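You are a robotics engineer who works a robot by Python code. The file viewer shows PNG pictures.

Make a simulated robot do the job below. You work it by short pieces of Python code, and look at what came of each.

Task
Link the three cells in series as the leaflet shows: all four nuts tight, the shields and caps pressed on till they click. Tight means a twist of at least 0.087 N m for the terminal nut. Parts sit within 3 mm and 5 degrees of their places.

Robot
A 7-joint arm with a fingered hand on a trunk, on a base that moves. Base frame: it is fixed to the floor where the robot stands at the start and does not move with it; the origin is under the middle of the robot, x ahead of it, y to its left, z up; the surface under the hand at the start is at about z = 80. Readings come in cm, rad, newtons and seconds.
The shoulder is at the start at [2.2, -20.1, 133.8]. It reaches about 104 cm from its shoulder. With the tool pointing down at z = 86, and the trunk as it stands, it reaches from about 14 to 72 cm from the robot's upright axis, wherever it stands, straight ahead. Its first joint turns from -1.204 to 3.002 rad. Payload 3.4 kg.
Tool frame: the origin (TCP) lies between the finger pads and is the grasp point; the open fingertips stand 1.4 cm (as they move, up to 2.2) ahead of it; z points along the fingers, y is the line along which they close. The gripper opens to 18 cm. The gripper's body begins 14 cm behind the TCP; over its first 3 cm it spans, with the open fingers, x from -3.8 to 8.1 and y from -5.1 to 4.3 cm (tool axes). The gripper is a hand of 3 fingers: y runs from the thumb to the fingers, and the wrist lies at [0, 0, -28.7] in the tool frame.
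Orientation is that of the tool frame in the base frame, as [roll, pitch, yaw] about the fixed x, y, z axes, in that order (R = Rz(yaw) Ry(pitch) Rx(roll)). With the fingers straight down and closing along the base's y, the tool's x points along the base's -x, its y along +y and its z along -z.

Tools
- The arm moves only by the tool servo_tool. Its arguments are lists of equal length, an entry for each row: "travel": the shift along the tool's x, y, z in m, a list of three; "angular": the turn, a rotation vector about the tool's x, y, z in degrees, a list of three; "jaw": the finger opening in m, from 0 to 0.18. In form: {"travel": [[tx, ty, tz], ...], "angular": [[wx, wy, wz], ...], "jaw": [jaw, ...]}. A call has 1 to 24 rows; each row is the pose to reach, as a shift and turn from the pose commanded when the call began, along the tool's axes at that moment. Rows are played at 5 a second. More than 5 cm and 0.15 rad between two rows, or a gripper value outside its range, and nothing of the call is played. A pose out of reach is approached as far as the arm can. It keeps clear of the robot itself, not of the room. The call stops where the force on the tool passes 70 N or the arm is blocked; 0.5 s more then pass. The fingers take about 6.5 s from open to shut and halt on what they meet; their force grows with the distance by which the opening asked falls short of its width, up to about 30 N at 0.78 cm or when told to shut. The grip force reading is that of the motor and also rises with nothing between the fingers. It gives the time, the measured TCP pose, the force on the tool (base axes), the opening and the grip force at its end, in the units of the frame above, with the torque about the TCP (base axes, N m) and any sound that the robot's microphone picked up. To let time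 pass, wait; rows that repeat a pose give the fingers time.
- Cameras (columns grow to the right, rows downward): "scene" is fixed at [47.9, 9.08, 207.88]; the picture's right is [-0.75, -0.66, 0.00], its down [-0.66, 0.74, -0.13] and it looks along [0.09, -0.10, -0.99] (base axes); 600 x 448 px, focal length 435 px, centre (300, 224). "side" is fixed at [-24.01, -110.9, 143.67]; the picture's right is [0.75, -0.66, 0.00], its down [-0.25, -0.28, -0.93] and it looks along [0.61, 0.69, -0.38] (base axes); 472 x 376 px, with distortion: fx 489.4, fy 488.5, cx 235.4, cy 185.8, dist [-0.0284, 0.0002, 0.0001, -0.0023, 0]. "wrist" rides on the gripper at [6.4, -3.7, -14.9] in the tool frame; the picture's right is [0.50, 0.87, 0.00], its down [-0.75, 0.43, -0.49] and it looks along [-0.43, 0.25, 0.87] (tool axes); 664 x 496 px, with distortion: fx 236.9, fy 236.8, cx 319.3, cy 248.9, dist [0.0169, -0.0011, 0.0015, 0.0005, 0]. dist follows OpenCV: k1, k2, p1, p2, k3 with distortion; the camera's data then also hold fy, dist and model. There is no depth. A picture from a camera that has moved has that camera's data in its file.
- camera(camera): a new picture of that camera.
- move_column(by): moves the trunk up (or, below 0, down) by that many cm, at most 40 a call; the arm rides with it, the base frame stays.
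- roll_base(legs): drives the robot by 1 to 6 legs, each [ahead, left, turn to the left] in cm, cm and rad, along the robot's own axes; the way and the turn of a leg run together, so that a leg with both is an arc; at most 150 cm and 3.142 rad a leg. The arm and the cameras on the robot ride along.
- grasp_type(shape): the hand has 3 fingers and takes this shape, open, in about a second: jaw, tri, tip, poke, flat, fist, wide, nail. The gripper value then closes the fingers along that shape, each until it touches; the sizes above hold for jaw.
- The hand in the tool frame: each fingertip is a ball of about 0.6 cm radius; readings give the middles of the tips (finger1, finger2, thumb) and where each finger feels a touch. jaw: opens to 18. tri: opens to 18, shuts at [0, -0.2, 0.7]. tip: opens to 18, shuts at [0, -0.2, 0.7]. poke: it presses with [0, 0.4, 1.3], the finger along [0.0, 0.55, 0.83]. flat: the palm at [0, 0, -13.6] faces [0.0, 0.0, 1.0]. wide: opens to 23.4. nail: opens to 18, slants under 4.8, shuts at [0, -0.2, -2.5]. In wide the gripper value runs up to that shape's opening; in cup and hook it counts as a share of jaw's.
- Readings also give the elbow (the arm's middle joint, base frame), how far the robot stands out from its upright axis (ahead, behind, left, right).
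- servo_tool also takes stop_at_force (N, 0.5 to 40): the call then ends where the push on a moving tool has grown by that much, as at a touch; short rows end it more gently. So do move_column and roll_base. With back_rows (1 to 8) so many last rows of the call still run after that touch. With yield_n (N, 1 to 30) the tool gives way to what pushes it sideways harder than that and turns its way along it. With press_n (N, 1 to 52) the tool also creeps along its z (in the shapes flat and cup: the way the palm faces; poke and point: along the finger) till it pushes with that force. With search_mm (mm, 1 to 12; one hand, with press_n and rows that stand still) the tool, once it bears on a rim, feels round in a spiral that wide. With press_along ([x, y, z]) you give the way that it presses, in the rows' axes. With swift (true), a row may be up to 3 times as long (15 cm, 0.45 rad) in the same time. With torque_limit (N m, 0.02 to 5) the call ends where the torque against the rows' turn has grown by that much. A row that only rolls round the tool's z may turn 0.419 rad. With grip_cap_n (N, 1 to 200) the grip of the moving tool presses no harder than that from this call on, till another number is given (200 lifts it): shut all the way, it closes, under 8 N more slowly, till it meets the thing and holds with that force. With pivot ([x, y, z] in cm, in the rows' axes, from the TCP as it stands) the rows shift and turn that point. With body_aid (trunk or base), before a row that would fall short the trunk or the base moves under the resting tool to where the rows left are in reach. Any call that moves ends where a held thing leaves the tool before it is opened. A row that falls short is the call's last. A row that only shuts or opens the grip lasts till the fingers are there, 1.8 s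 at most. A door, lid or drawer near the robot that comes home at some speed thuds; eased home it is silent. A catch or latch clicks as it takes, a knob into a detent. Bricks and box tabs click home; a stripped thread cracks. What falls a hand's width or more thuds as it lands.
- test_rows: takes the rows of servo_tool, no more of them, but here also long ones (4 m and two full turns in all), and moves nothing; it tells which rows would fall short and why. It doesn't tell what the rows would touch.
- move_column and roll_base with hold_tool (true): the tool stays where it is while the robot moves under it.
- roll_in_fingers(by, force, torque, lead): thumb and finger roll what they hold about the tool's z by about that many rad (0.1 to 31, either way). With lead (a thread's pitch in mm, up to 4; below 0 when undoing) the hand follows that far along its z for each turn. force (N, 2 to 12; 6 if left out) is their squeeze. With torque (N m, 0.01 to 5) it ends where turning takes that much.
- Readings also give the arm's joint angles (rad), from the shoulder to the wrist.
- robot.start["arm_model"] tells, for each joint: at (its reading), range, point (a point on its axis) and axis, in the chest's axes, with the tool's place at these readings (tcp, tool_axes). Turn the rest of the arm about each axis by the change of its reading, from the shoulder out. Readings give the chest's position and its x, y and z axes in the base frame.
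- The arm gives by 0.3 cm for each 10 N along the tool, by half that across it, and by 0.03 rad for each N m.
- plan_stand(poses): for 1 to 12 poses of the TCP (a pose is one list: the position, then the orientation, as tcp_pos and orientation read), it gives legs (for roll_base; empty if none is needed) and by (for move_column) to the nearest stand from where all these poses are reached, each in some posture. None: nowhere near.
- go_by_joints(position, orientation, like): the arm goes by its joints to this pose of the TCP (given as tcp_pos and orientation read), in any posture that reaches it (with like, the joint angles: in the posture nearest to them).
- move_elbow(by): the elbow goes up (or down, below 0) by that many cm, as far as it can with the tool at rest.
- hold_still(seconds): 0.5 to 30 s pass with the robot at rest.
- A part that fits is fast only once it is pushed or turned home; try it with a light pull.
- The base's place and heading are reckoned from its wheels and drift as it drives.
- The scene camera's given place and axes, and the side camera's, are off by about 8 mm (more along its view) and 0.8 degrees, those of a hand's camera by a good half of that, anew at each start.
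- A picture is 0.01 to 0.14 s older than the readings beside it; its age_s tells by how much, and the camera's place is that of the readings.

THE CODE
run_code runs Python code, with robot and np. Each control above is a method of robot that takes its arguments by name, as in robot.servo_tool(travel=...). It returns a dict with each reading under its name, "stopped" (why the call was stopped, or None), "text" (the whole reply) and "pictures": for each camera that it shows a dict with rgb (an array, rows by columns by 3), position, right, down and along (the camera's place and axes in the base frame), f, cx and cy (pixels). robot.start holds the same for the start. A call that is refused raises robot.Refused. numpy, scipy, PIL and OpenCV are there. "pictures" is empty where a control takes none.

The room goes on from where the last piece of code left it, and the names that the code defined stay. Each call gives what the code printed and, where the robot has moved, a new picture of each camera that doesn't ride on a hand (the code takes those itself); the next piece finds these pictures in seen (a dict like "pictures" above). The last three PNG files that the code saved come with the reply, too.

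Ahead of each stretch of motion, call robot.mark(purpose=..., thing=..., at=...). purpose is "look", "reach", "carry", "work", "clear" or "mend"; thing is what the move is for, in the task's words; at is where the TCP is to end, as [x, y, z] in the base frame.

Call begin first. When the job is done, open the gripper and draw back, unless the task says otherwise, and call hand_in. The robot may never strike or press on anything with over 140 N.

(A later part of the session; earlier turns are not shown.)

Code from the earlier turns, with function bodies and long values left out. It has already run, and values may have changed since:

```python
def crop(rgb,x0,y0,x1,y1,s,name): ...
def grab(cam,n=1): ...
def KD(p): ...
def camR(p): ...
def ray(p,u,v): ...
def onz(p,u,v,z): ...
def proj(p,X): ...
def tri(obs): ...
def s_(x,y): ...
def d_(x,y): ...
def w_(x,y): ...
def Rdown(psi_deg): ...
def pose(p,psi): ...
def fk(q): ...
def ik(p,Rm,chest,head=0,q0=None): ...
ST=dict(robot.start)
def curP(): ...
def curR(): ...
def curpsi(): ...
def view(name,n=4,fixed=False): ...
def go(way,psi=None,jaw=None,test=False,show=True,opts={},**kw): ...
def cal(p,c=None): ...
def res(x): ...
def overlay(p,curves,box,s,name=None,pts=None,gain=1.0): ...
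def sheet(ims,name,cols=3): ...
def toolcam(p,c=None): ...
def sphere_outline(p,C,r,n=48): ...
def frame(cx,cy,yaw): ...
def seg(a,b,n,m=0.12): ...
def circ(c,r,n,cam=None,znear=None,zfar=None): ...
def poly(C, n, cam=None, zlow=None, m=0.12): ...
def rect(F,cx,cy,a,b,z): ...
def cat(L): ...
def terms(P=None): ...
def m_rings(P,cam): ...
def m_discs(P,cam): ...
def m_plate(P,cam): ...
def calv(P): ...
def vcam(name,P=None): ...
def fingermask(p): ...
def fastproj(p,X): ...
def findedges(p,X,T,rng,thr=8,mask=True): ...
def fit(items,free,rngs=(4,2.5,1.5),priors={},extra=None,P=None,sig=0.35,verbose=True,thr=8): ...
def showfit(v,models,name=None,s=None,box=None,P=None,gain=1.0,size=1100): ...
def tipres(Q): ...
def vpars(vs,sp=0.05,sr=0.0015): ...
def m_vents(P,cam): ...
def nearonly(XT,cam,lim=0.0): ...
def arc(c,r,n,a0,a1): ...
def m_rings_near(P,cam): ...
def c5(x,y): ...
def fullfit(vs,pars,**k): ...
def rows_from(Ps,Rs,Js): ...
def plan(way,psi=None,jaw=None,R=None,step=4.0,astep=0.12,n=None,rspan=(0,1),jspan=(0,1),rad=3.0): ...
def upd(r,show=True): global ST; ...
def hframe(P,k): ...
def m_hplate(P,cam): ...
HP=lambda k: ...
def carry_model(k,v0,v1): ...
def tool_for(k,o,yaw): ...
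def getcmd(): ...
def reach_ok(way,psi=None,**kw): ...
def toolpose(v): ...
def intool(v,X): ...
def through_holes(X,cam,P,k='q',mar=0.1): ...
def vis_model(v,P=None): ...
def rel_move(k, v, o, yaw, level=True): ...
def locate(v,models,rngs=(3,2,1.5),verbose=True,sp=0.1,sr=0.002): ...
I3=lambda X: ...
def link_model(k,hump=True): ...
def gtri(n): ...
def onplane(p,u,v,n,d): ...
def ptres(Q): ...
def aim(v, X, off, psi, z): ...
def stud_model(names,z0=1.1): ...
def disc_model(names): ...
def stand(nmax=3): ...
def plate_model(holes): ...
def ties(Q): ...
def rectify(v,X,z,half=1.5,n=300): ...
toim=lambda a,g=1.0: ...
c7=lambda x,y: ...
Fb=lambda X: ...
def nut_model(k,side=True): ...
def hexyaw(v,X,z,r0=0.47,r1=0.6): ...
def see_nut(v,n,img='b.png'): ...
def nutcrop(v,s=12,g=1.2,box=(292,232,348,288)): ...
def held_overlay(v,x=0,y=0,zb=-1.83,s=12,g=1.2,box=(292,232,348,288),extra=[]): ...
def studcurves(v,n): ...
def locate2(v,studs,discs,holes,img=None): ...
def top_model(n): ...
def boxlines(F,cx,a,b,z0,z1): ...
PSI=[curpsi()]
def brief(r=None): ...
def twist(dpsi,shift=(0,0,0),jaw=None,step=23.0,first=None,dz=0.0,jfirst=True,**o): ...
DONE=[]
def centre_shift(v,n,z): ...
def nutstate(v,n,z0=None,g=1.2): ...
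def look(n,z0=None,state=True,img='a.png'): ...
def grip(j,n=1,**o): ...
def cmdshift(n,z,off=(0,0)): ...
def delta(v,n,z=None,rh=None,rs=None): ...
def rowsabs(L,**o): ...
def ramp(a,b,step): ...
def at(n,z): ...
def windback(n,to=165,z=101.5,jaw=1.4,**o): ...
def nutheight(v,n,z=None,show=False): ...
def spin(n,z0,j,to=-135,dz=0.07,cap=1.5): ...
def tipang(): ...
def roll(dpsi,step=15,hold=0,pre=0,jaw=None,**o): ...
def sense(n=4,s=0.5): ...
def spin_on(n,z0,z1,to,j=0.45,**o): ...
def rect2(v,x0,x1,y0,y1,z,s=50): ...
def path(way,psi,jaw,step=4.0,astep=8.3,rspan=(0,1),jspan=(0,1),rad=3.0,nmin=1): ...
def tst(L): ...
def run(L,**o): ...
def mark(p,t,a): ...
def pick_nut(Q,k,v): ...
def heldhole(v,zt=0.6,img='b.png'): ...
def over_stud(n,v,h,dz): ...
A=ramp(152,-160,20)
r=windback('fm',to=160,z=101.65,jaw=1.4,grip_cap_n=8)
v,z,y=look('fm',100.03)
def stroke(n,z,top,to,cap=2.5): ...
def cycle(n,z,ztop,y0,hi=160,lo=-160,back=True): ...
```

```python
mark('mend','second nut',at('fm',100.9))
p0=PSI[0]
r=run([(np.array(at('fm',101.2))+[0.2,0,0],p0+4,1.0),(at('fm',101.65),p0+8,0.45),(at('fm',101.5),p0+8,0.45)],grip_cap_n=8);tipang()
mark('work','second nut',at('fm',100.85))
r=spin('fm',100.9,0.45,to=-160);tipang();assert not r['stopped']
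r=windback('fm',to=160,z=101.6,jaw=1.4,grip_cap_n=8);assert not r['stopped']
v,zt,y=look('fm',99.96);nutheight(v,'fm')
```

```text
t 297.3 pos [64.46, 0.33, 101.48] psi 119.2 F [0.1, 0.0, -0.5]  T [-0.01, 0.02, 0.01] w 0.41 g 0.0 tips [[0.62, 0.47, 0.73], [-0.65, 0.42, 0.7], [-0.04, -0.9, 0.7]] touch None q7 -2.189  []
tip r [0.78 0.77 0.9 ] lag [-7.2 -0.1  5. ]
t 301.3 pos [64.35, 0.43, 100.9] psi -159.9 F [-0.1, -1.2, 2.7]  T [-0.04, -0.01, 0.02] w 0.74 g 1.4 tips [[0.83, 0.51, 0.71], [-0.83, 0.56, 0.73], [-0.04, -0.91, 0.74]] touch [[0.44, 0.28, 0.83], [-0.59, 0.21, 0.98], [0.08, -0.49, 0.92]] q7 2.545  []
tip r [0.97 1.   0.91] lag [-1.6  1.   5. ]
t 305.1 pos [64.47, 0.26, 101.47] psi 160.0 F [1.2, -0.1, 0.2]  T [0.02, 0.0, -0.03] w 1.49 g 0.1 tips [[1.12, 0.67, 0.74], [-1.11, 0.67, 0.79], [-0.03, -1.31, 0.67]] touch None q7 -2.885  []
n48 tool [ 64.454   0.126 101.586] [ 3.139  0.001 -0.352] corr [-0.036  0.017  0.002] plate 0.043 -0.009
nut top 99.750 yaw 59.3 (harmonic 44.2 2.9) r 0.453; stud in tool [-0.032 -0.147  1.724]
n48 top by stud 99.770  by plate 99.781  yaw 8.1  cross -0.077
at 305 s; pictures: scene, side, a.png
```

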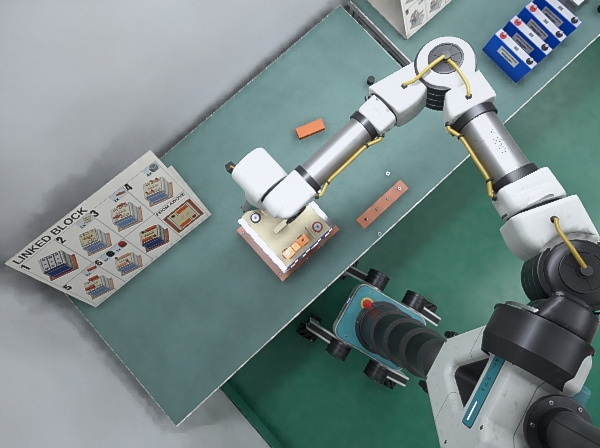

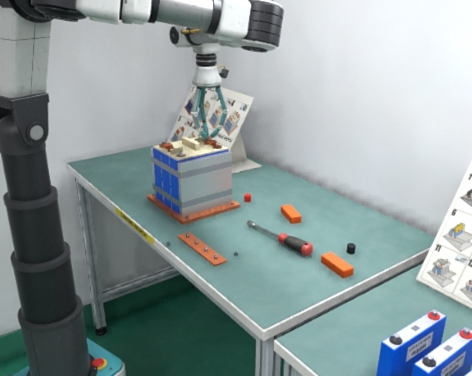

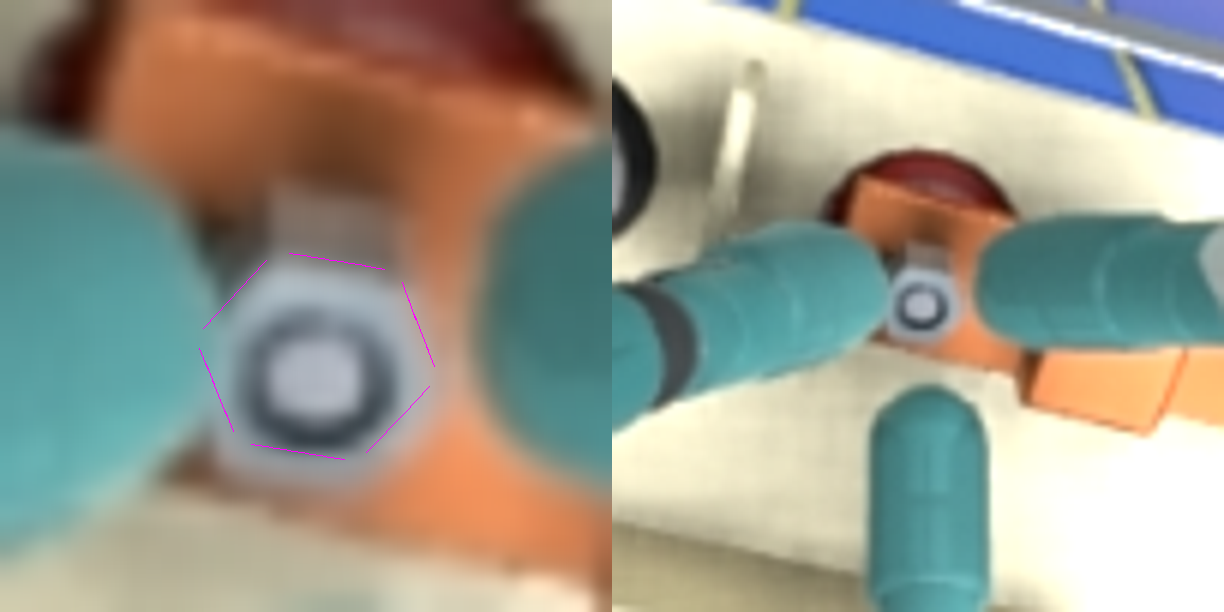

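```python
nutheight(v,'fm',100.0)
r=run([(at('fm',101.55),160,0.45)]*2,grip_cap_n=8)
for i,z0 in enumerate((100.83,100.75,100.66)):
    r=spin('fm',z0,0.45,to=-160);tipang();assert not r['stopped'] and r['ft_force'][2]>0.5
    if i<2:
        r=windback('fm',to=160,z=101.55,jaw=0.45,grip_cap_n=8);assert not r['stopped']
mark('clear','second nut',at('fm',101.6))
r=run([(at('fm',101.3),-160,0.45),(at('fm',101.7),-160,1.7),(at('fm',101.8),-160,1.7)],grip_cap_n=8)
v,zt,y=look('fm',99.75);nutheight(v,'fm',99.75)
```

```text
n48 top by stud 99.962  by plate 99.973  yaw 59.0  cross -0.005
t 306.4 pos [64.63, 0.2, 101.47] psi 159.9 F [-0.7, 0.8, -0.4]  T [-0.01, 0.01, -0.01] w 0.35 g 0.0 tips [[0.69, 0.4, 0.76], [-0.64, 0.53, 0.75], [-0.07, -0.94, 0.88]] touch None q7 -2.887  []
t 310.8 pos [64.45, 0.32, 100.81] psi -160.0 F [-0.1, 0.5, 5.0]  T [0.0, 0.05, 0.01] w 0.78 g 1.5 tips [[0.71, 0.36, 0.58], [-0.7, 0.4, 0.73], [-0.04, -0.92, 0.68]] touch [[0.35, 0.32, 1.04], [-0.44, 0.2, 0.97], [0.08, -0.57, 0.94]] q7 2.562  []
tip r [0.8  0.81 0.92] lag [ 3.1 -3.3  5. ]
t 312.2 pos [64.4, 0.36, 101.46] psi -123.2 F [0.7, -0.2, -0.9]  T [0.0, 0.01, -0.01] w 0.59 g 0.1 tips [[0.71, 0.37, 0.73], [-0.7, 0.4, 0.73], [-0.04, -0.92, 0.68]] touch None q7 1.951 stopped in row 4: the held thing left the tool; the commanded pose is now the measured one []
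Traceback (most recent call last):
  File "code112", line 6, in <module>
    r=windback('fm',to=160,z=101.55,jaw=0.45,grip_cap_n=8);assert not r['stopped']
                                                                  ^^^^^^^^^^^^^^^^
AssertionError
at 312 s; pictures: scene, side
```

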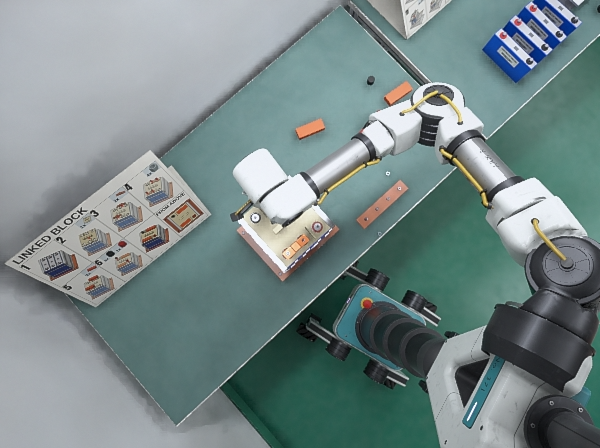

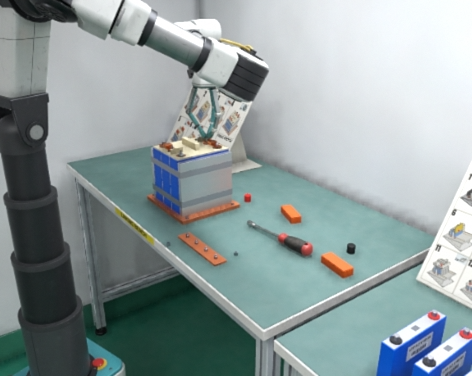

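```python
def rewind(n,to,z=101.55,opened=False):
    p0=PSI[0];A=ramp(p0+8,to,23);j0=0.45 if opened else 1.4
    L=([] if opened else [(at(n,z),p0,j0)])+[(at(n,z),p0+8,j0)]+[(at(n,z),a,j0 if i<3 else 0.45) for i,a in enumerate(A)]
    return run(L,grip_cap_n=8)
r=rewind('fm',160,opened=True)
for i,z0 in enumerate((100.76,100.67)):
    r=spin('fm',z0,0.45,to=-160);tipang();assert not r['stopped'] and r['ft_force'][2]>0.5
    if i<1: r=rewind('fm',160)
mark('clear','second nut',at('fm',101.8))
r=run([(at('fm',101.4),-160,1.4),(at('fm',101.8),-160,1.7)],grip_cap_n=8)
v,zt,y=look('fm',99.75);nutheight(v,'fm',99.75)
```

```text
t 315.4 pos [64.5, 0.35, 101.47] psi 160.0 F [-0.8, -0.1, -0.5]  T [0.02, -0.02, -0.02] w 0.59 g 0.1 tips [[0.71, 0.37, 0.73], [-0.7, 0.4, 0.73], [-0.04, -0.92, 0.68]] touch None q7 -2.89  []
t 319.8 pos [64.51, 0.3, 100.9] psi -159.9 F [-0.4, 0.5, 4.1]  T [-0.01, -0.01, 0.0] w 0.38 g 0.1 tips [[0.71, 0.37, 0.73], [-0.82, 0.53, 0.66], [0.07, -0.8, 0.76]] touch [[0.53, 0.2, 1.11], [-0.36, 0.34, 1.09], [0.04, -0.56, 1.16]] q7 2.546  []
tip r [0.8  0.98 0.8 ] lag [ 2.5 -0.1 -2.5]
t 323.7 pos [64.54, 0.17, 101.56] psi 159.9 F [-0.4, 0.8, 0.1]  T [0.02, 0.04, 0.0] w 0.52 g 0.1 tips [[0.71, 0.37, 0.73], [-0.7, 0.36, 0.66], [0.01, -0.95, 0.7]] touch None q7 -2.89  []
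t 328.0 pos [64.74, 0.25, 100.73] psi -159.8 F [1.2, -1.4, 7.4]  T [0.01, 0.02, 0.01] w 0.38 g 0.1 tips [[0.64, 0.28, 0.65], [-0.58, 0.49, 0.75], [-0.01, -0.62, 0.71]] touch [[0.24, 0.09, 0.86], [-0.53, 0.27, 1.1], [0.01, -0.55, 1.1]] q7 2.55  []
tip r [0.7  0.76 0.62] lag [6.4 7.2 3.4]
t 329.1 pos [64.48, 0.24, 101.7] psi -159.9 F [0.3, -0.8, -0.2]  T [0.02, -0.02, -0.03] w 1.81 g 0.1 tips [[1.24, 0.8, 0.69], [-1.32, 0.69, 0.73], [0.0, -1.48, 0.74]] touch None q7 2.562  []
n49 tool [ 64.54    0.147 101.692] [-3.138 -0.003  0.35 ] corr [-0.061 -0.041 -0.012] plate 0.027 0.003
nut top 99.777 yaw 20.0 (harmonic 20.5 7.1) r 0.519; stud in tool [-0.027 -0.134  1.831]
n49 top by stud 99.865  by plate 99.777  yaw 20.0  cross -0.001
at 329 s; pictures: scene, side, a.png
```

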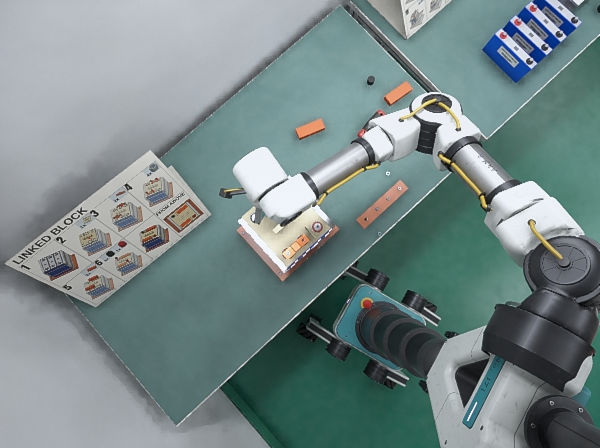

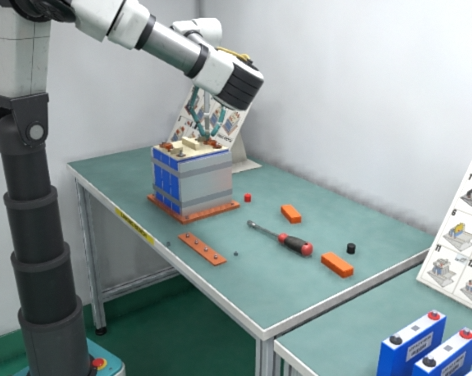

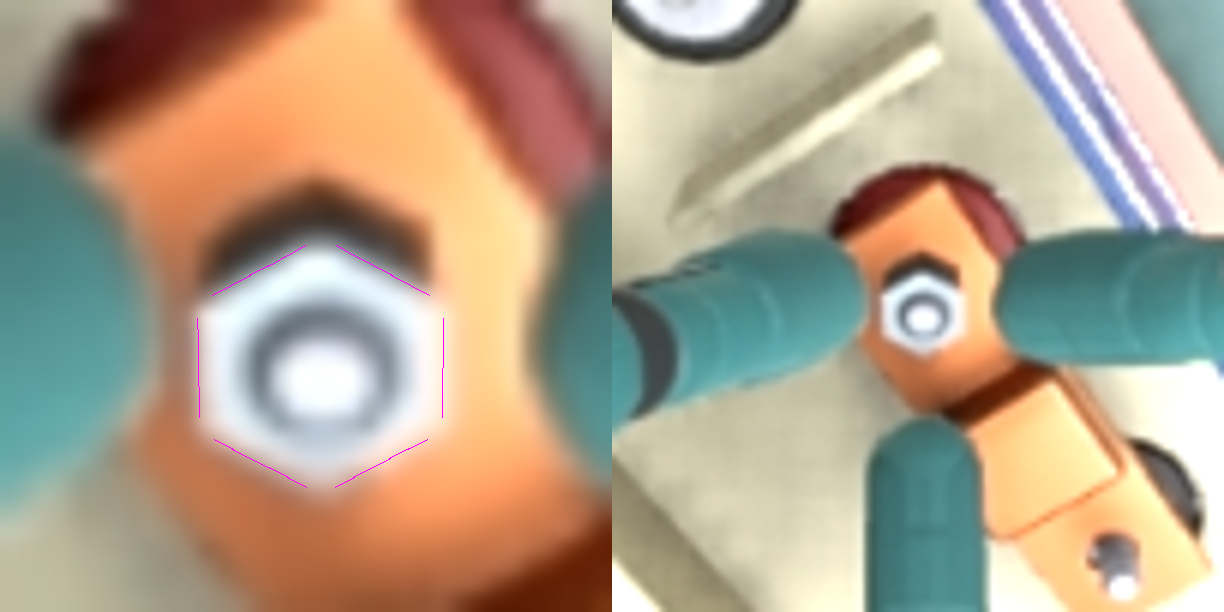

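```python
DONE.append('fm')
L=path([[63.5,-0.6,103.2],[50,-14,103],[41,-16,88],[37.85,-16.1,83.5]],-15,1.9,rspan=(0.03,0.95))
assert tst(L)
mark('reach','third nut',[37.74,-16.08,81.4])
r=run(L,grip_cap_n=8)
view('b1');Q=see_nut('b1','B');toim(rectify('b1',[Q['NBx'],Q['NBy']],80.03,half=5,n=700)).save('a.png')
```

```text
20 every row is in reach
fingertips at the last pose, as now bent (base frame): [[36.7, -15.0, 82.7], [39.2, -15.7, 82.7], [37.4, -17.5, 82.7]]
t 332.7 pos [48.75, -14.41, 100.8] psi -82.8 F [-0.5, 0.3, 0.2]  T [-0.01, 0.01, -0.03] w 1.87 g 0.1 tips [[1.24, 0.8, 0.69], [-1.32, 0.77, 0.74], [0.0, -1.48, 0.74]] touch None q7 1.107  []
NBx=37.620(0.012) NBy=-16.042(0.013) NByaw=1.737(0.114)
[('b1', 'nutNB', 40, 0.14)]
in tool [ -0.342 -11.278  20.83 ] yaw 99.50695897656198 (np.float64(30.1), np.float64(5.1))
at 333 s; pictures: scene, side, b.png, a.png
```

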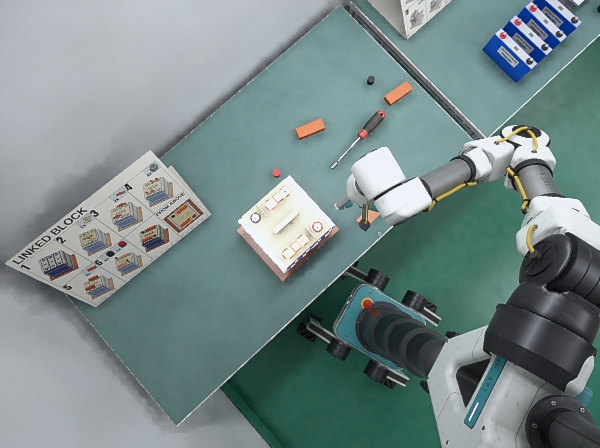

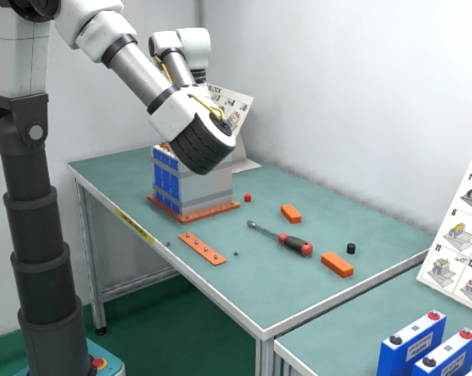

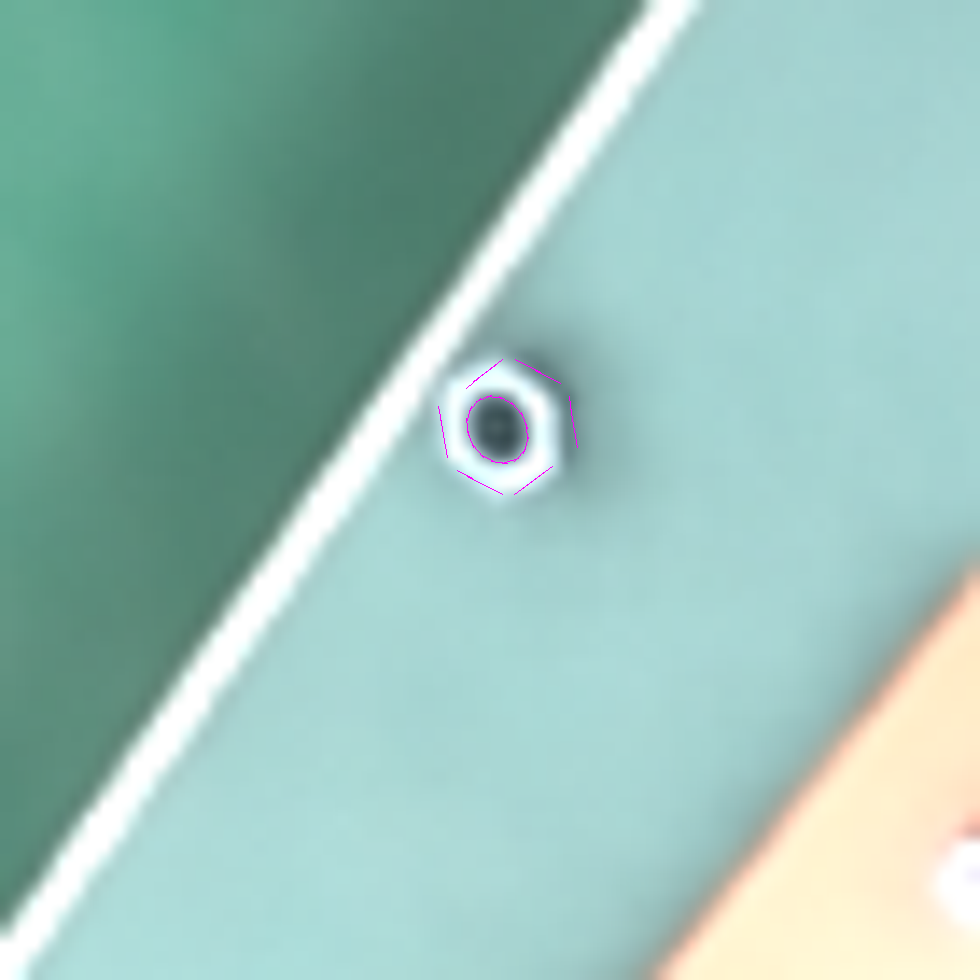

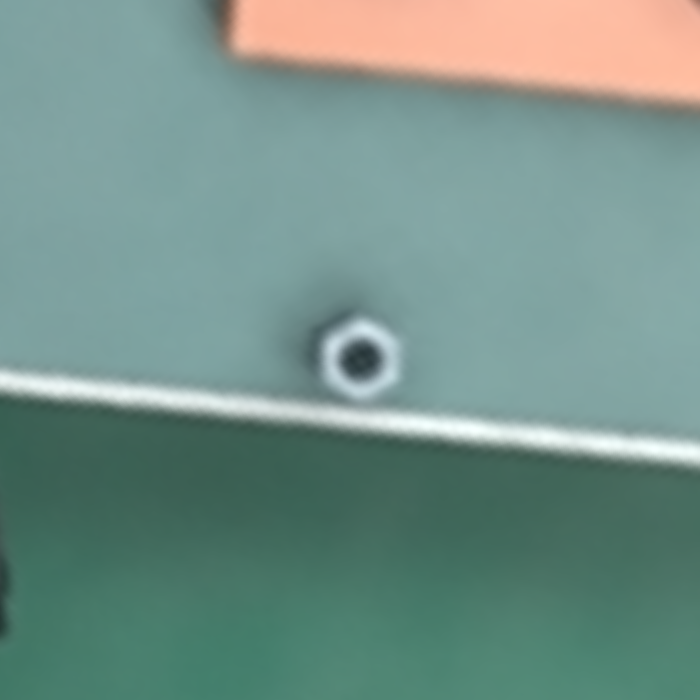

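```python
print(ST['text']);print(getcmd()[0]);PSI[0]=curpsi()
L=path([[42,-15.8,88],[37.85,-16.1,83.3]],-45,1.9)
tst(L)
L=path([[42,-15.8,88],[37.85,-16.1,83.3]],-15,1.9)
tst(L)
```

```text
time: 332.7
tcp_pos: [48.75, -14.41, 100.8]
orientation: [-3.137, -0.001, 1.697]
ft_force: [-0.5, 0.3, 0.2]
torque: [-0.01, 0.01, -0.03]
gripper_width: 1.87
grasp_force: 0.1
shape: tip
fingertips: [[1.24, 0.8, 0.69], [-1.32, 0.77, 0.74], [0.0, -1.48, 0.74]]
joint angles: [0.143, 0.819, -0.478, 2.513, 0.899, -2.014, 1.107]
elbow: [29.02, -42.06, 116.05]
out of reach, approached as far as the arm can: row 11 (row 11: joint 4, 6 at its end (1 is at the shoulder); short by 1.0 cm and 0.07 rad)
joints allow a turn about the tool's z of: [1.92, -4.189]
trunk travel left (down, up): [-53.6, 0.7]
robot x, y, heading: [10.5, 2.51, 0.202]
stands out: [38.8, 27.1, 27.0, 55.9]
chest position: [11.22, 1.81, 143.05]
chest axes: [[0.9797, 0.2002, -0.0012], [-0.2002, 0.9797, 0.0045], [0.002, -0.0041, 1.0]]
[ 48.869 -14.276 100.723]
7 every row is in reach
fingertips at the last pose, as now bent (base frame): [[37.5, -14.7, 82.6], [39.3, -16.5, 82.6], [36.8, -17.2, 82.6]]
10 every row is in reach
fingertips at the last pose, as now bent (base frame): [[36.8, -15.1, 82.6], [39.3, -15.7, 82.6], [37.5, -17.6, 82.6]]
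at 333 s; pictures: scene, side
```

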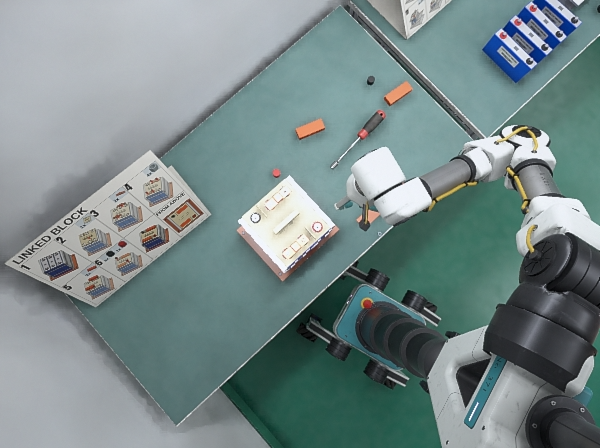

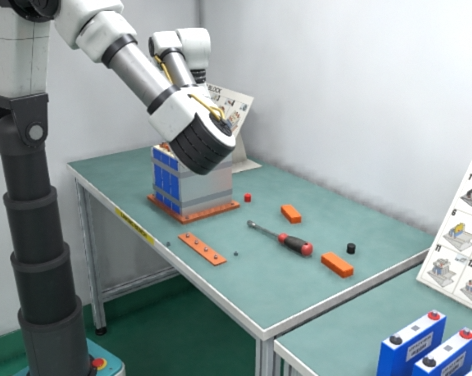

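```python
def run(L,**o):
    for i in range(0,len(L),24):
        r=rowsabs(L[i:i+24],**o)
        if 'out of reach' in r['text']: PSI[0]=curpsi()+360*round((PSI[0]-curpsi())/360);raise RuntimeError([l for l in r['text'].split('\n') if 'out of reach' in l])
        if r['stopped']: raise RuntimeError(r['stopped'])
    return r
L=path([[47.5,-16,93],[42,-16.05,85.3],[37.7,-16.05,83.2]],-47,1.9,step=3.5)
assert tst(L)
r=run(L)
view('b2');Q=see_nut('b2','B');print(toolpose('b2')[0],getcmd()[0],ST['joint angles'],ST['elbow'])
```

```text
8 every row is in reach
fingertips at the last pose, as now bent (base frame): [[37.4, -14.6, 82.5], [39.2, -16.5, 82.5], [36.6, -17.1, 82.5]]
t 334.7 pos [37.52, -16.24, 83.35] psi -47.1 F [-0.2, -0.5, 0.0]  T [0.01, 0.01, -0.02] w 1.8 g 0.1 tips [[1.47, 0.84, 0.73], [-1.43, 0.84, 0.8], [0.0, -1.48, 0.74]] touch None q7 0.576  []
NBx=37.625(0.008) NBy=-15.993(0.008) NByaw=0.580(0.070)
[('b2', 'nutNB', 33, 0.17)]
in tool [0.094 0.171 3.26 ] yaw 33.22789186201375 (np.float64(31.7), np.float64(12.9))
[ 37.575 -16.179  83.29 ] [ 37.661 -16.122  83.19 ] [-0.175, 0.998, -0.878, 2.368, 0.412, -1.435, 0.576] [21.5, -47.63, 120.09]
at 335 s; pictures: scene, side, b.png
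```

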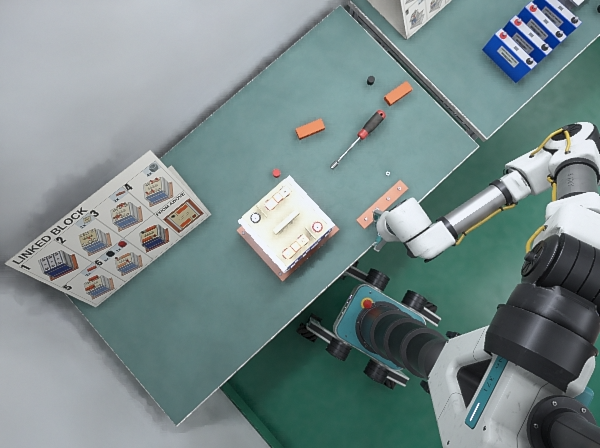

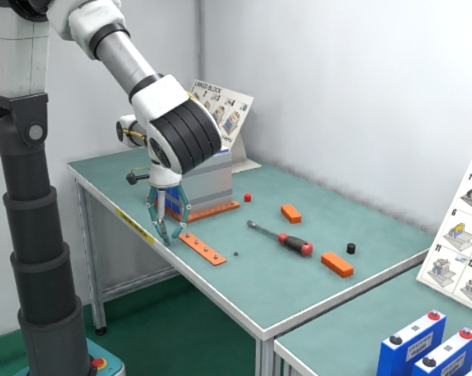

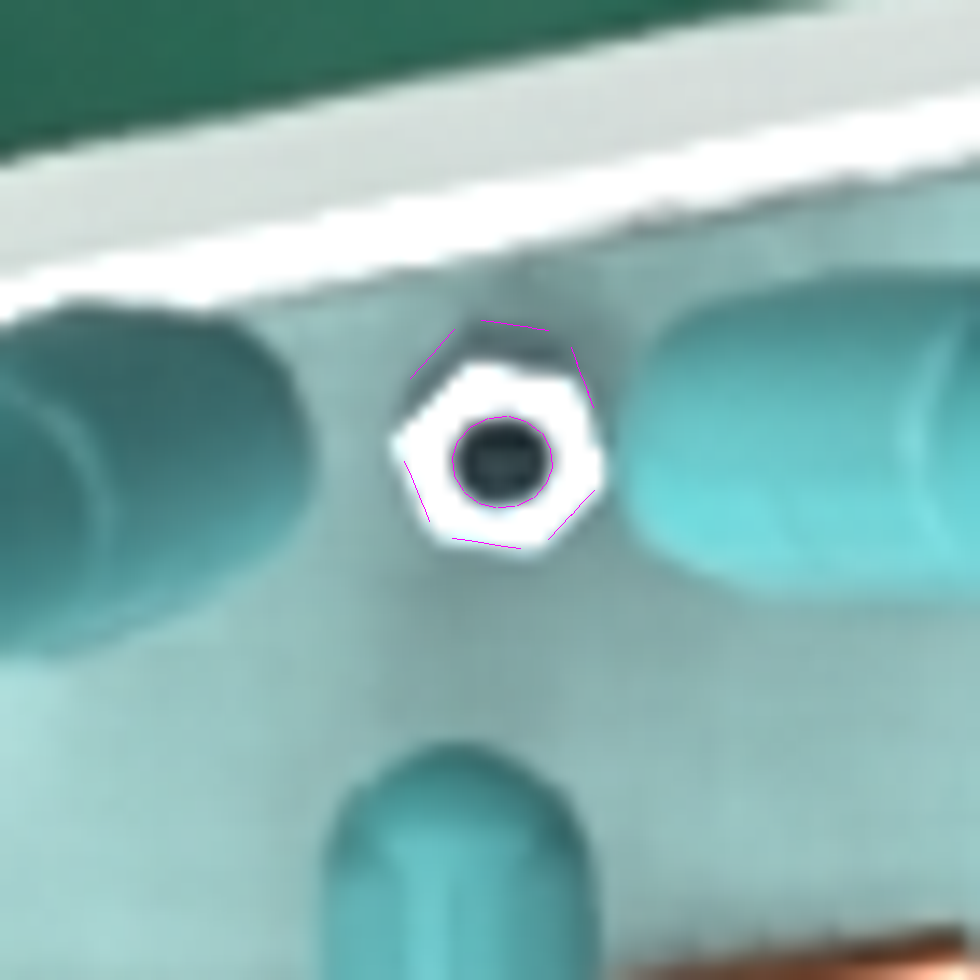

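```python
def pick_nut(Q,k,v,psi,zs=(82.4,81.8,81.55,81.35,81.2)):
    c=getcmd()[0];X=np.array([Q['N'+k+'x'],Q['N'+k+'y']]);e=0.5*(c[:2]-toolpose(v)[0][:2]);t=X+e
    r=rowsabs([([*t,z],psi,1.6) for z in zs],stop_at_force=3);tipang()
    return t
t=pick_nut(Q,'B','b2',-52)
view('b3');heldhole('b3');print(toolpose('b3')[0],getcmd()[0])
```

```text
t 336.6 pos [37.52, -15.99, 81.42] psi -51.9 F [-0.6, -0.5, 2.6]  T [0.01, 0.01, -0.01] w 1.6 g 0.0 tips [[1.2, 0.6, 0.82], [-1.15, 0.69, 0.83], [0.0, -1.48, 0.74]] touch [[1.19, 0.85, 1.46], [-1.16, 0.73, 1.52], None] q7 0.634 stopped in row 5: the force on the tool changed by as much as was asked; the commanded pose now lies on the row's line, as far along as the tool got []
tip r [1.34 1.34 1.48] lag [ 3.4 -2.   2.5]
hole in tool [-0.065 -0.051  0.302]
[ 37.666 -15.877  81.483] [ 37.727 -15.974  81.53 ]
at 337 s; pictures: scene, side, b.png
```

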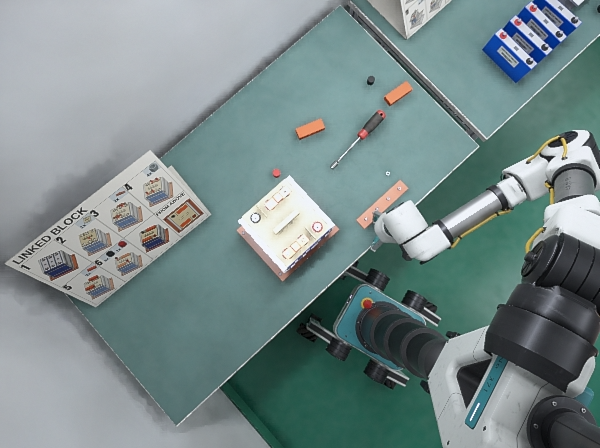

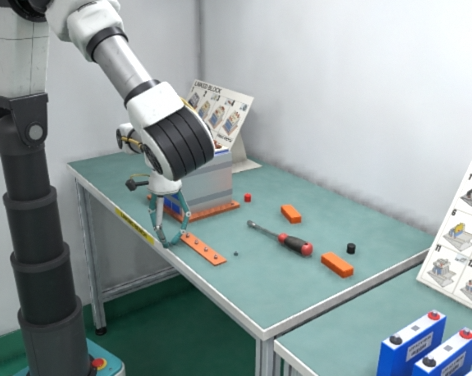

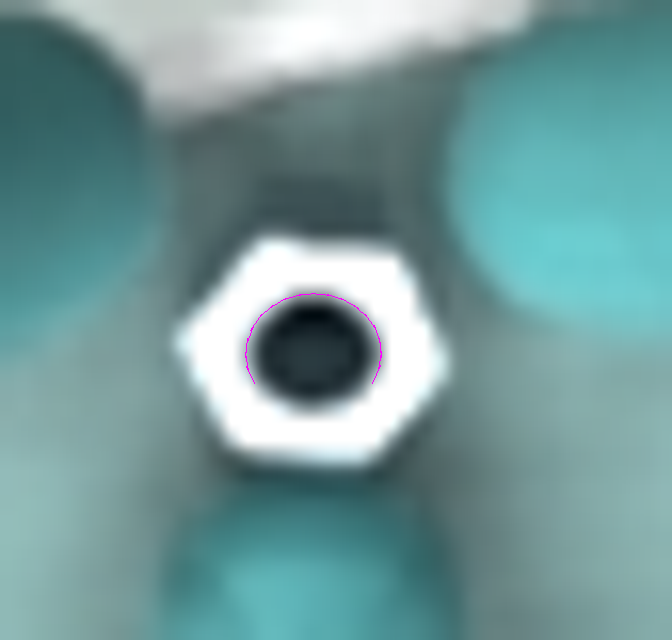

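```python
c=getcmd()[0]
r=run([(c+[0,0,-0.06],-52,0)]*2,grip_cap_n=3.5);tipang()
assert r['grasp_force']>2 and r['gripper_width']>0.5 and all(r['touch'])
mark('carry','third nut',at('nm',100.65))
r=run([(c+d,-52,0) for d in ([0,0,0.45],[0.3,0,1.2],[1.0,0,2.0])]);tipang()
view('b4');h=heldhole('b4')
L=path([[44,-16,86],[51.5,-16,97],[53,-12,103],at('nm',103),at('nm',101.55)],165,0,rspan=(0.0,0.97),step=3.5)
print(len(L));tst(L)
for p_,a_,_ in L: print(np.round(p_,1),round(a_),round(np.linalg.norm(np.array(p_)+[0,0,28.7]-[17.3,-16.6,143.2]),1))
```

```text
t 337.8 pos [37.57, -16.0, 81.41] psi -51.9 F [0.3, 0.3, 2.1]  T [0.0, -0.03, -0.01] w 0.7 g 3.1 tips [[0.83, 0.42, 0.72], [-0.82, 0.46, 0.77], [0.0, -0.94, 0.73]] touch [[0.37, 0.23, 0.7], [-0.61, 0.32, 1.06], [-0.01, -0.64, 0.75]] q7 0.634  []
tip r [0.93 0.94 0.94] lag [ 3.2 -3.7  2.5]
t 339.0 pos [38.69, -15.97, 83.5] psi -51.9 F [-0.2, -0.1, -0.3]  T [-0.01, 0.02, 0.01] w 0.7 g 3.5 tips [[0.83, 0.42, 0.72], [-0.82, 0.46, 0.77], [0.0, -0.94, 0.73]] touch [[0.38, 0.14, 0.67], [-0.42, 0.32, 0.62], [0.02, -0.59, 0.7]] q7 0.634  []
tip r [0.93 0.94 0.94] lag [ 3.2 -3.7  2.5]
hole in tool [-0.008 -0.161  0.293]
28
24 every row is in reach
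fingertips at the last pose, as now bent (base frame): [[53.0, 1.0, 100.9], [51.4, 1.3, 100.8], [52.6, 2.5, 100.9]]
[ 39.4 -16.   83.8] -48 37.8
[ 40.7 -16.   84.4] -40 38.1
[ 42.  -16.   85.1] -32 38.4
[ 43.3 -16.   85.9] -23 38.6
[ 44.4 -16.   86.9] -15 38.7
[ 45.3 -16.   88. ] -7 38.6
[ 46.2 -16.   89.2] 1 38.4
[ 47.  -16.   90.4] 9 38.3
[ 47.8 -16.   91.6] 17 38.2
[ 48.6 -16.   92.8] 25 38.1
[ 49.4 -16.   94. ] 34 38.1
[ 50.3 -16.   95.2] 42 38.2
[ 51.  -15.7  96.5] 50 38.2
[ 51.6 -15.3  97.7] 58 38.2
[ 52.  -14.7  99. ] 66 38.0
[ 52.3 -13.9 100.2] 74 37.9
[ 52.6 -13.  101.3] 82 37.8
[ 52.8 -11.9 102.2] 90 37.8
[ 52.9 -10.6 102.8] 99 37.9
[ 52.9  -9.1 103. ] 107 38.1
[ 52.8  -7.7 103. ] 115 38.4
[ 52.7  -6.2 103. ] 123 38.7
[ 52.6  -4.8 103. ] 131 39.0
[ 52.6  -3.3 103. ] 139 39.4
[ 52.5  -1.8 103. ] 147 39.9
[ 52.4  -0.4 103. ] 156 40.4
[ 52.4   1.1 102.7] 164 41.0
[ 52.3   1.5 101.6] 165 41.5
at 339 s; pictures: scene, side, b.png
```

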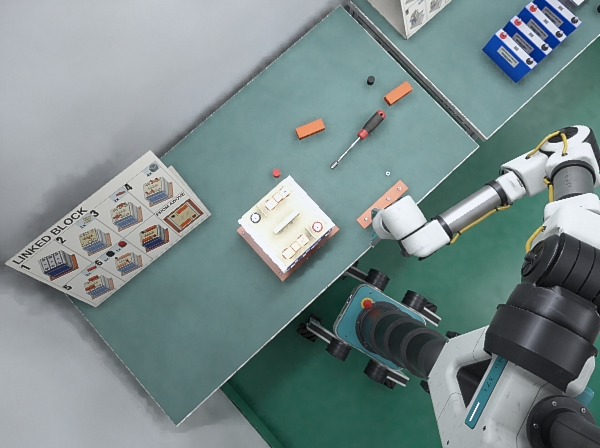

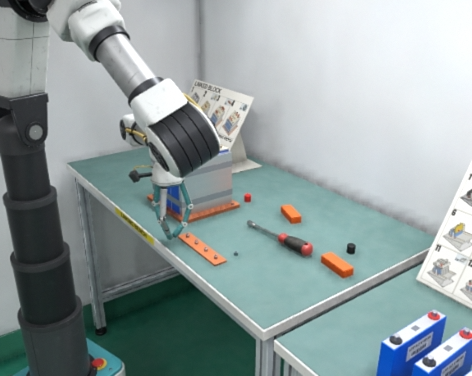

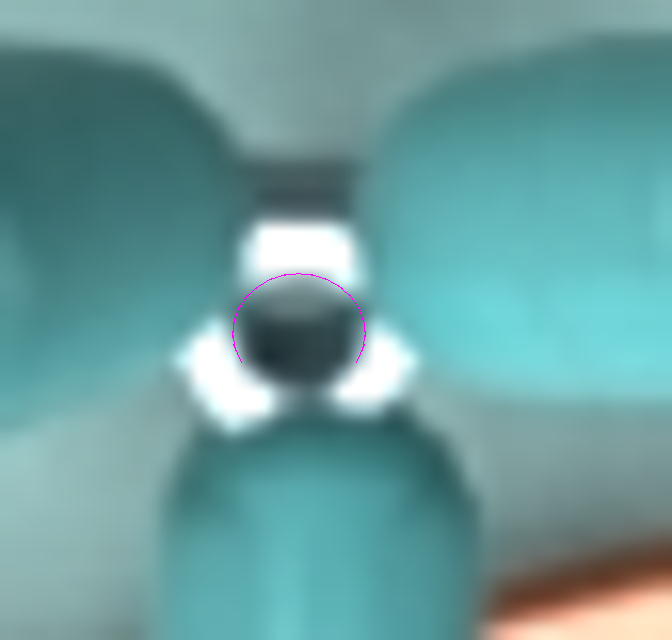

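```python
off=Rdown(165).apply([h[0],h[1],0]);tg=np.array(at('nm',0))-off
L=path([[44,-16,86],[51.5,-16,97],[53,-12,103],tg+[0,0,103],tg+[0,0,101.7]],165,0,rspan=(0.0,0.95),step=3.5,rad=1.5)
r=run(L);tipang()
v,_,_=look('nm',state=False);h=heldhole(v);t2=over_stud('nm',v,h,0)
```

```text
t 344.4 pos [52.68, -3.96, 103.01] psi 141.0 F [-0.1, 0.3, 0.3]  T [-0.03, 0.01, -0.03] w 0.72 g 3.3 tips [[0.8, 0.37, 0.81], [-0.82, 0.39, 0.68], [0.0, -0.94, 0.73]] touch [[0.36, 0.19, 0.76], [-0.42, 0.22, 0.75], [-0.02, -0.57, 0.76]] q7 -2.44  []
t 345.7 pos [52.43, 1.32, 101.83] psi 165.0 F [0.1, 0.0, -0.2]  T [-0.01, 0.01, -0.03] w 0.72 g 3.9 tips [[0.8, 0.37, 0.81], [-0.82, 0.39, 0.68], [0.0, -0.94, 0.73]] touch [[0.36, 0.19, 0.62], [-0.43, 0.2, 0.77], [0.02, -0.61, 0.72]] q7 -2.744  []
tip r [0.88 0.91 0.94] lag [ 5.2 -7.6  2.5]
n50 tool [ 52.402   1.217 101.908] [-3.136  0.001 -0.261] corr [ 0.101  0.104 -0.043] plate 0.001 0.006
stud in tool [-0.135 -0.267  2.048]
hole in tool [ 0.034 -0.166  0.29 ]
stud - nut [-0.136  0.145 -0.647]
at 346 s; pictures: scene, side, a.png, b.png
```

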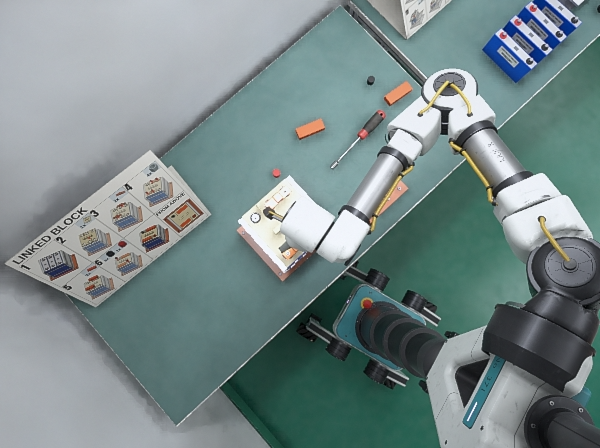

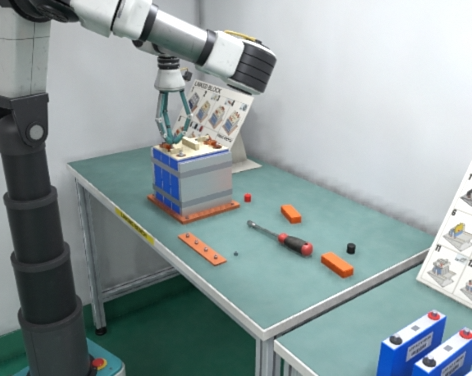

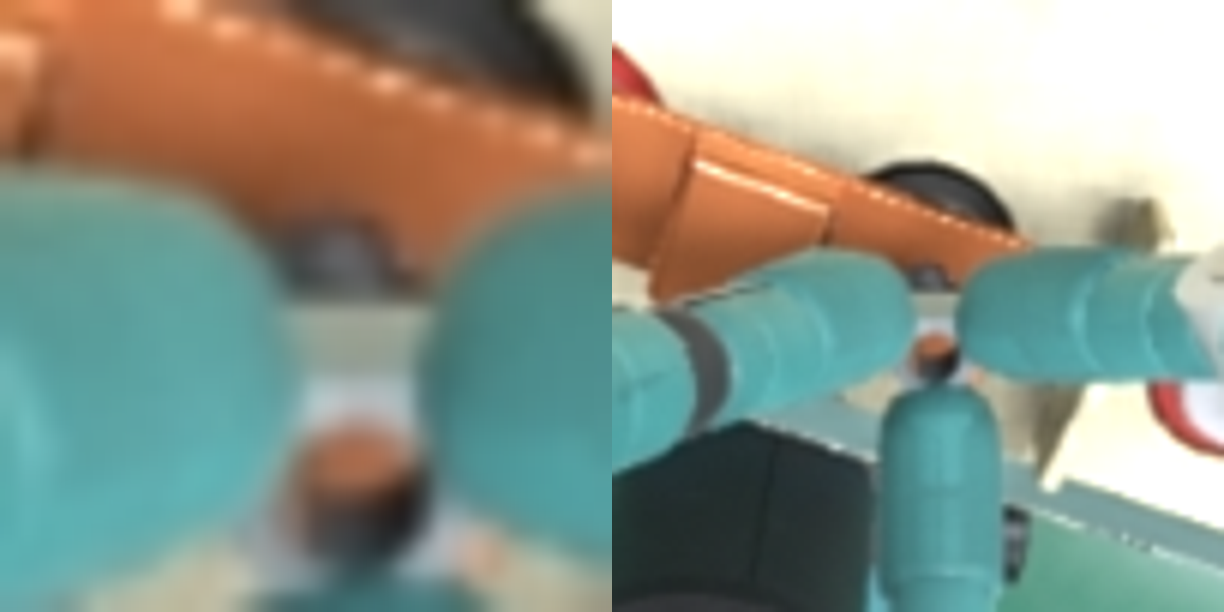

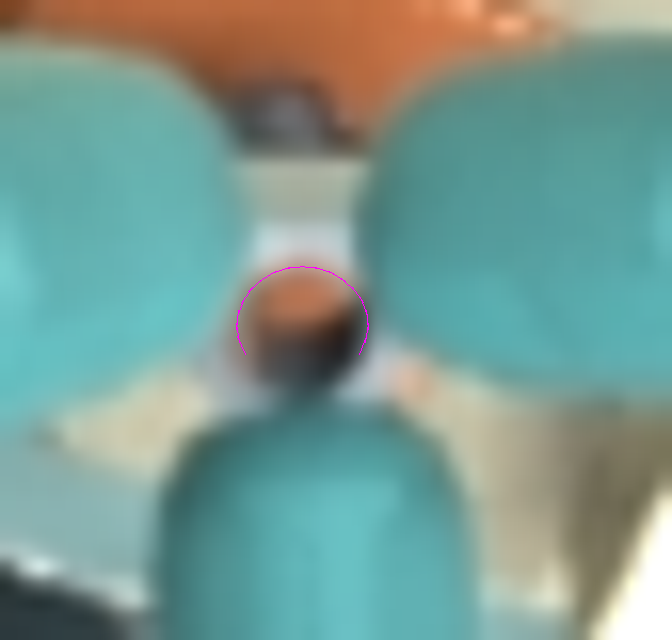

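```python
hb=np.array([-0.005,-0.145])
t=over_stud('nm',v,hb,0.15)
r=rowsabs([(t+[0,0,0.2],165,0),(t,165,0)],stop_at_force=2.5)
v,_,_=look('nm',state=False);h=heldhole(v);t2=over_stud('nm',v,h+[-0.04,0.02],0)
if np.linalg.norm((t2-getcmd()[0])[:2])<0.1:
    r=rowsabs([(t2+[0,0,-d],165,0) for d in (0,0.18,0.36,0.54,0.72,0.85)],stop_at_force=2.5);tipang()
    v,_,_=look('nm',state=False);h=heldhole(v);over_stud('nm',v,h,0)
```

```text
stud - nut [-0.094  0.155 -0.647]
t 346.5 pos [52.21, 1.61, 101.35] psi 164.9 F [0.6, -0.8, 1.2]  T [0.0, -0.02, 0.0] w 0.72 g 3.9 tips [[0.8, 0.37, 0.81], [-0.82, 0.39, 0.68], [0.0, -0.94, 0.73]] touch [[0.32, 0.23, 0.76], [-0.37, 0.25, 0.75], [0.0, -0.57, 0.71]] q7 -2.742  []
n51 tool [ 52.224   1.427 101.345] [-3.137 -0.001 -0.263] corr [ 0.015  0.077 -0.143] plate 0.003 0.017
stud in tool [ 0.088 -0.115  1.484]
hole in tool [ 0.026 -0.168  0.3  ]
stud - nut [ 0.09  -0.058 -0.084]
at 346 s; pictures: scene, side, a.png, b.png
```

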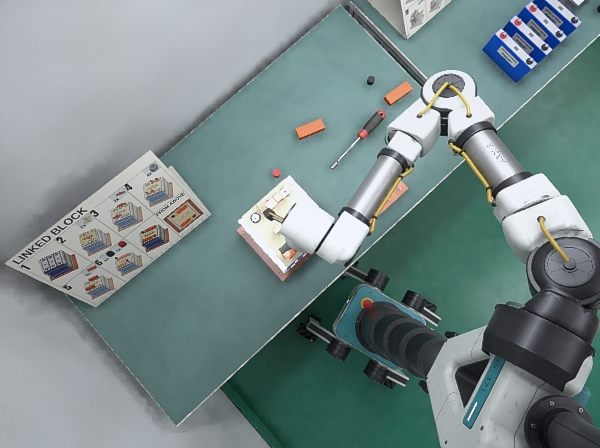

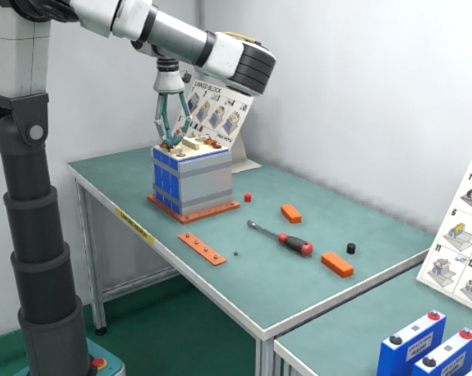

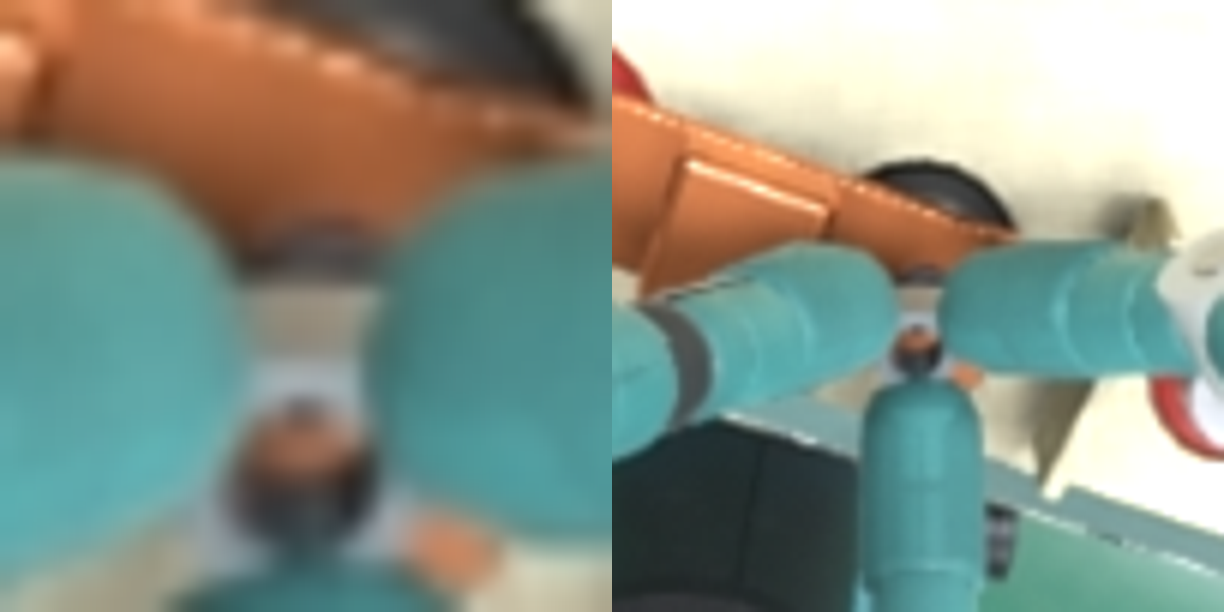

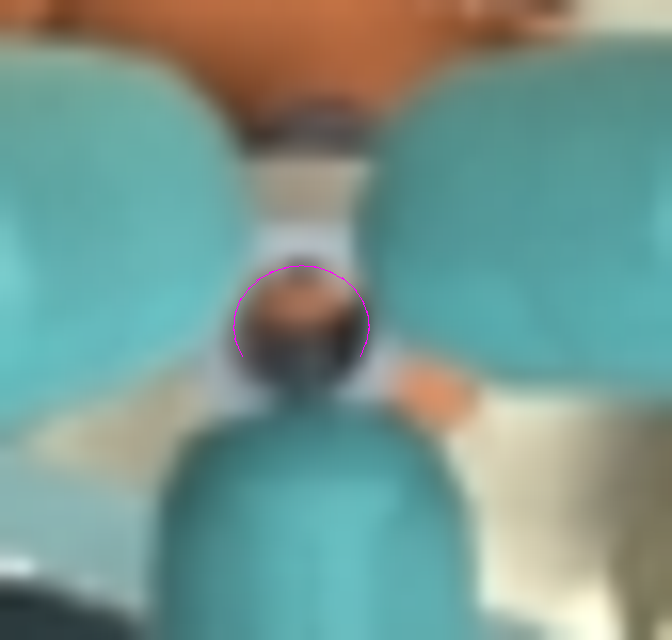

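```python
c=getcmd()[0];t3=t2.copy();t3[:2]=c[:2]+0.8*(t2-c)[:2]
r=rowsabs([(t3+[0,0,-d],165,0) for d in (-0.06,0.1,0.28,0.46,0.66,0.85)],stop_at_force=2.5);tipang()
v,_,_=look('nm',state=False);h=heldhole(v);over_stud('nm',v,h,0)
```

```text
t 348.1 pos [52.34, 1.33, 100.8] psi 164.9 F [0.2, 0.1, 0.8]  T [0.01, -0.01, 0.02] w 0.73 g 3.4 tips [[0.64, 0.41, 0.82], [-0.74, 0.44, 0.69], [0.0, -0.94, 0.73]] touch [[0.38, 0.2, 0.76], [-0.32, 0.27, 0.72], [-0.1, -0.82, 0.8]] q7 -2.751 stopped in row 6: the force on the tool changed by as much as was asked; the commanded pose now lies on the row's line, as far along as the tool got []
tip r [0.76 0.86 0.94] lag [-2.6 -2.3  2.5]
n52 tool [ 52.37    1.369 100.824] [-3.136  0.002 -0.263] corr [0.051 0.084 0.036] plate 0.0 0.007
stud in tool [-0.065 -0.134  0.963]
hole in tool [ 0.012 -0.152  0.297]
stud - nut [-0.079 -0.     0.437]
at 348 s; pictures: scene, side, a.png, b.png
```

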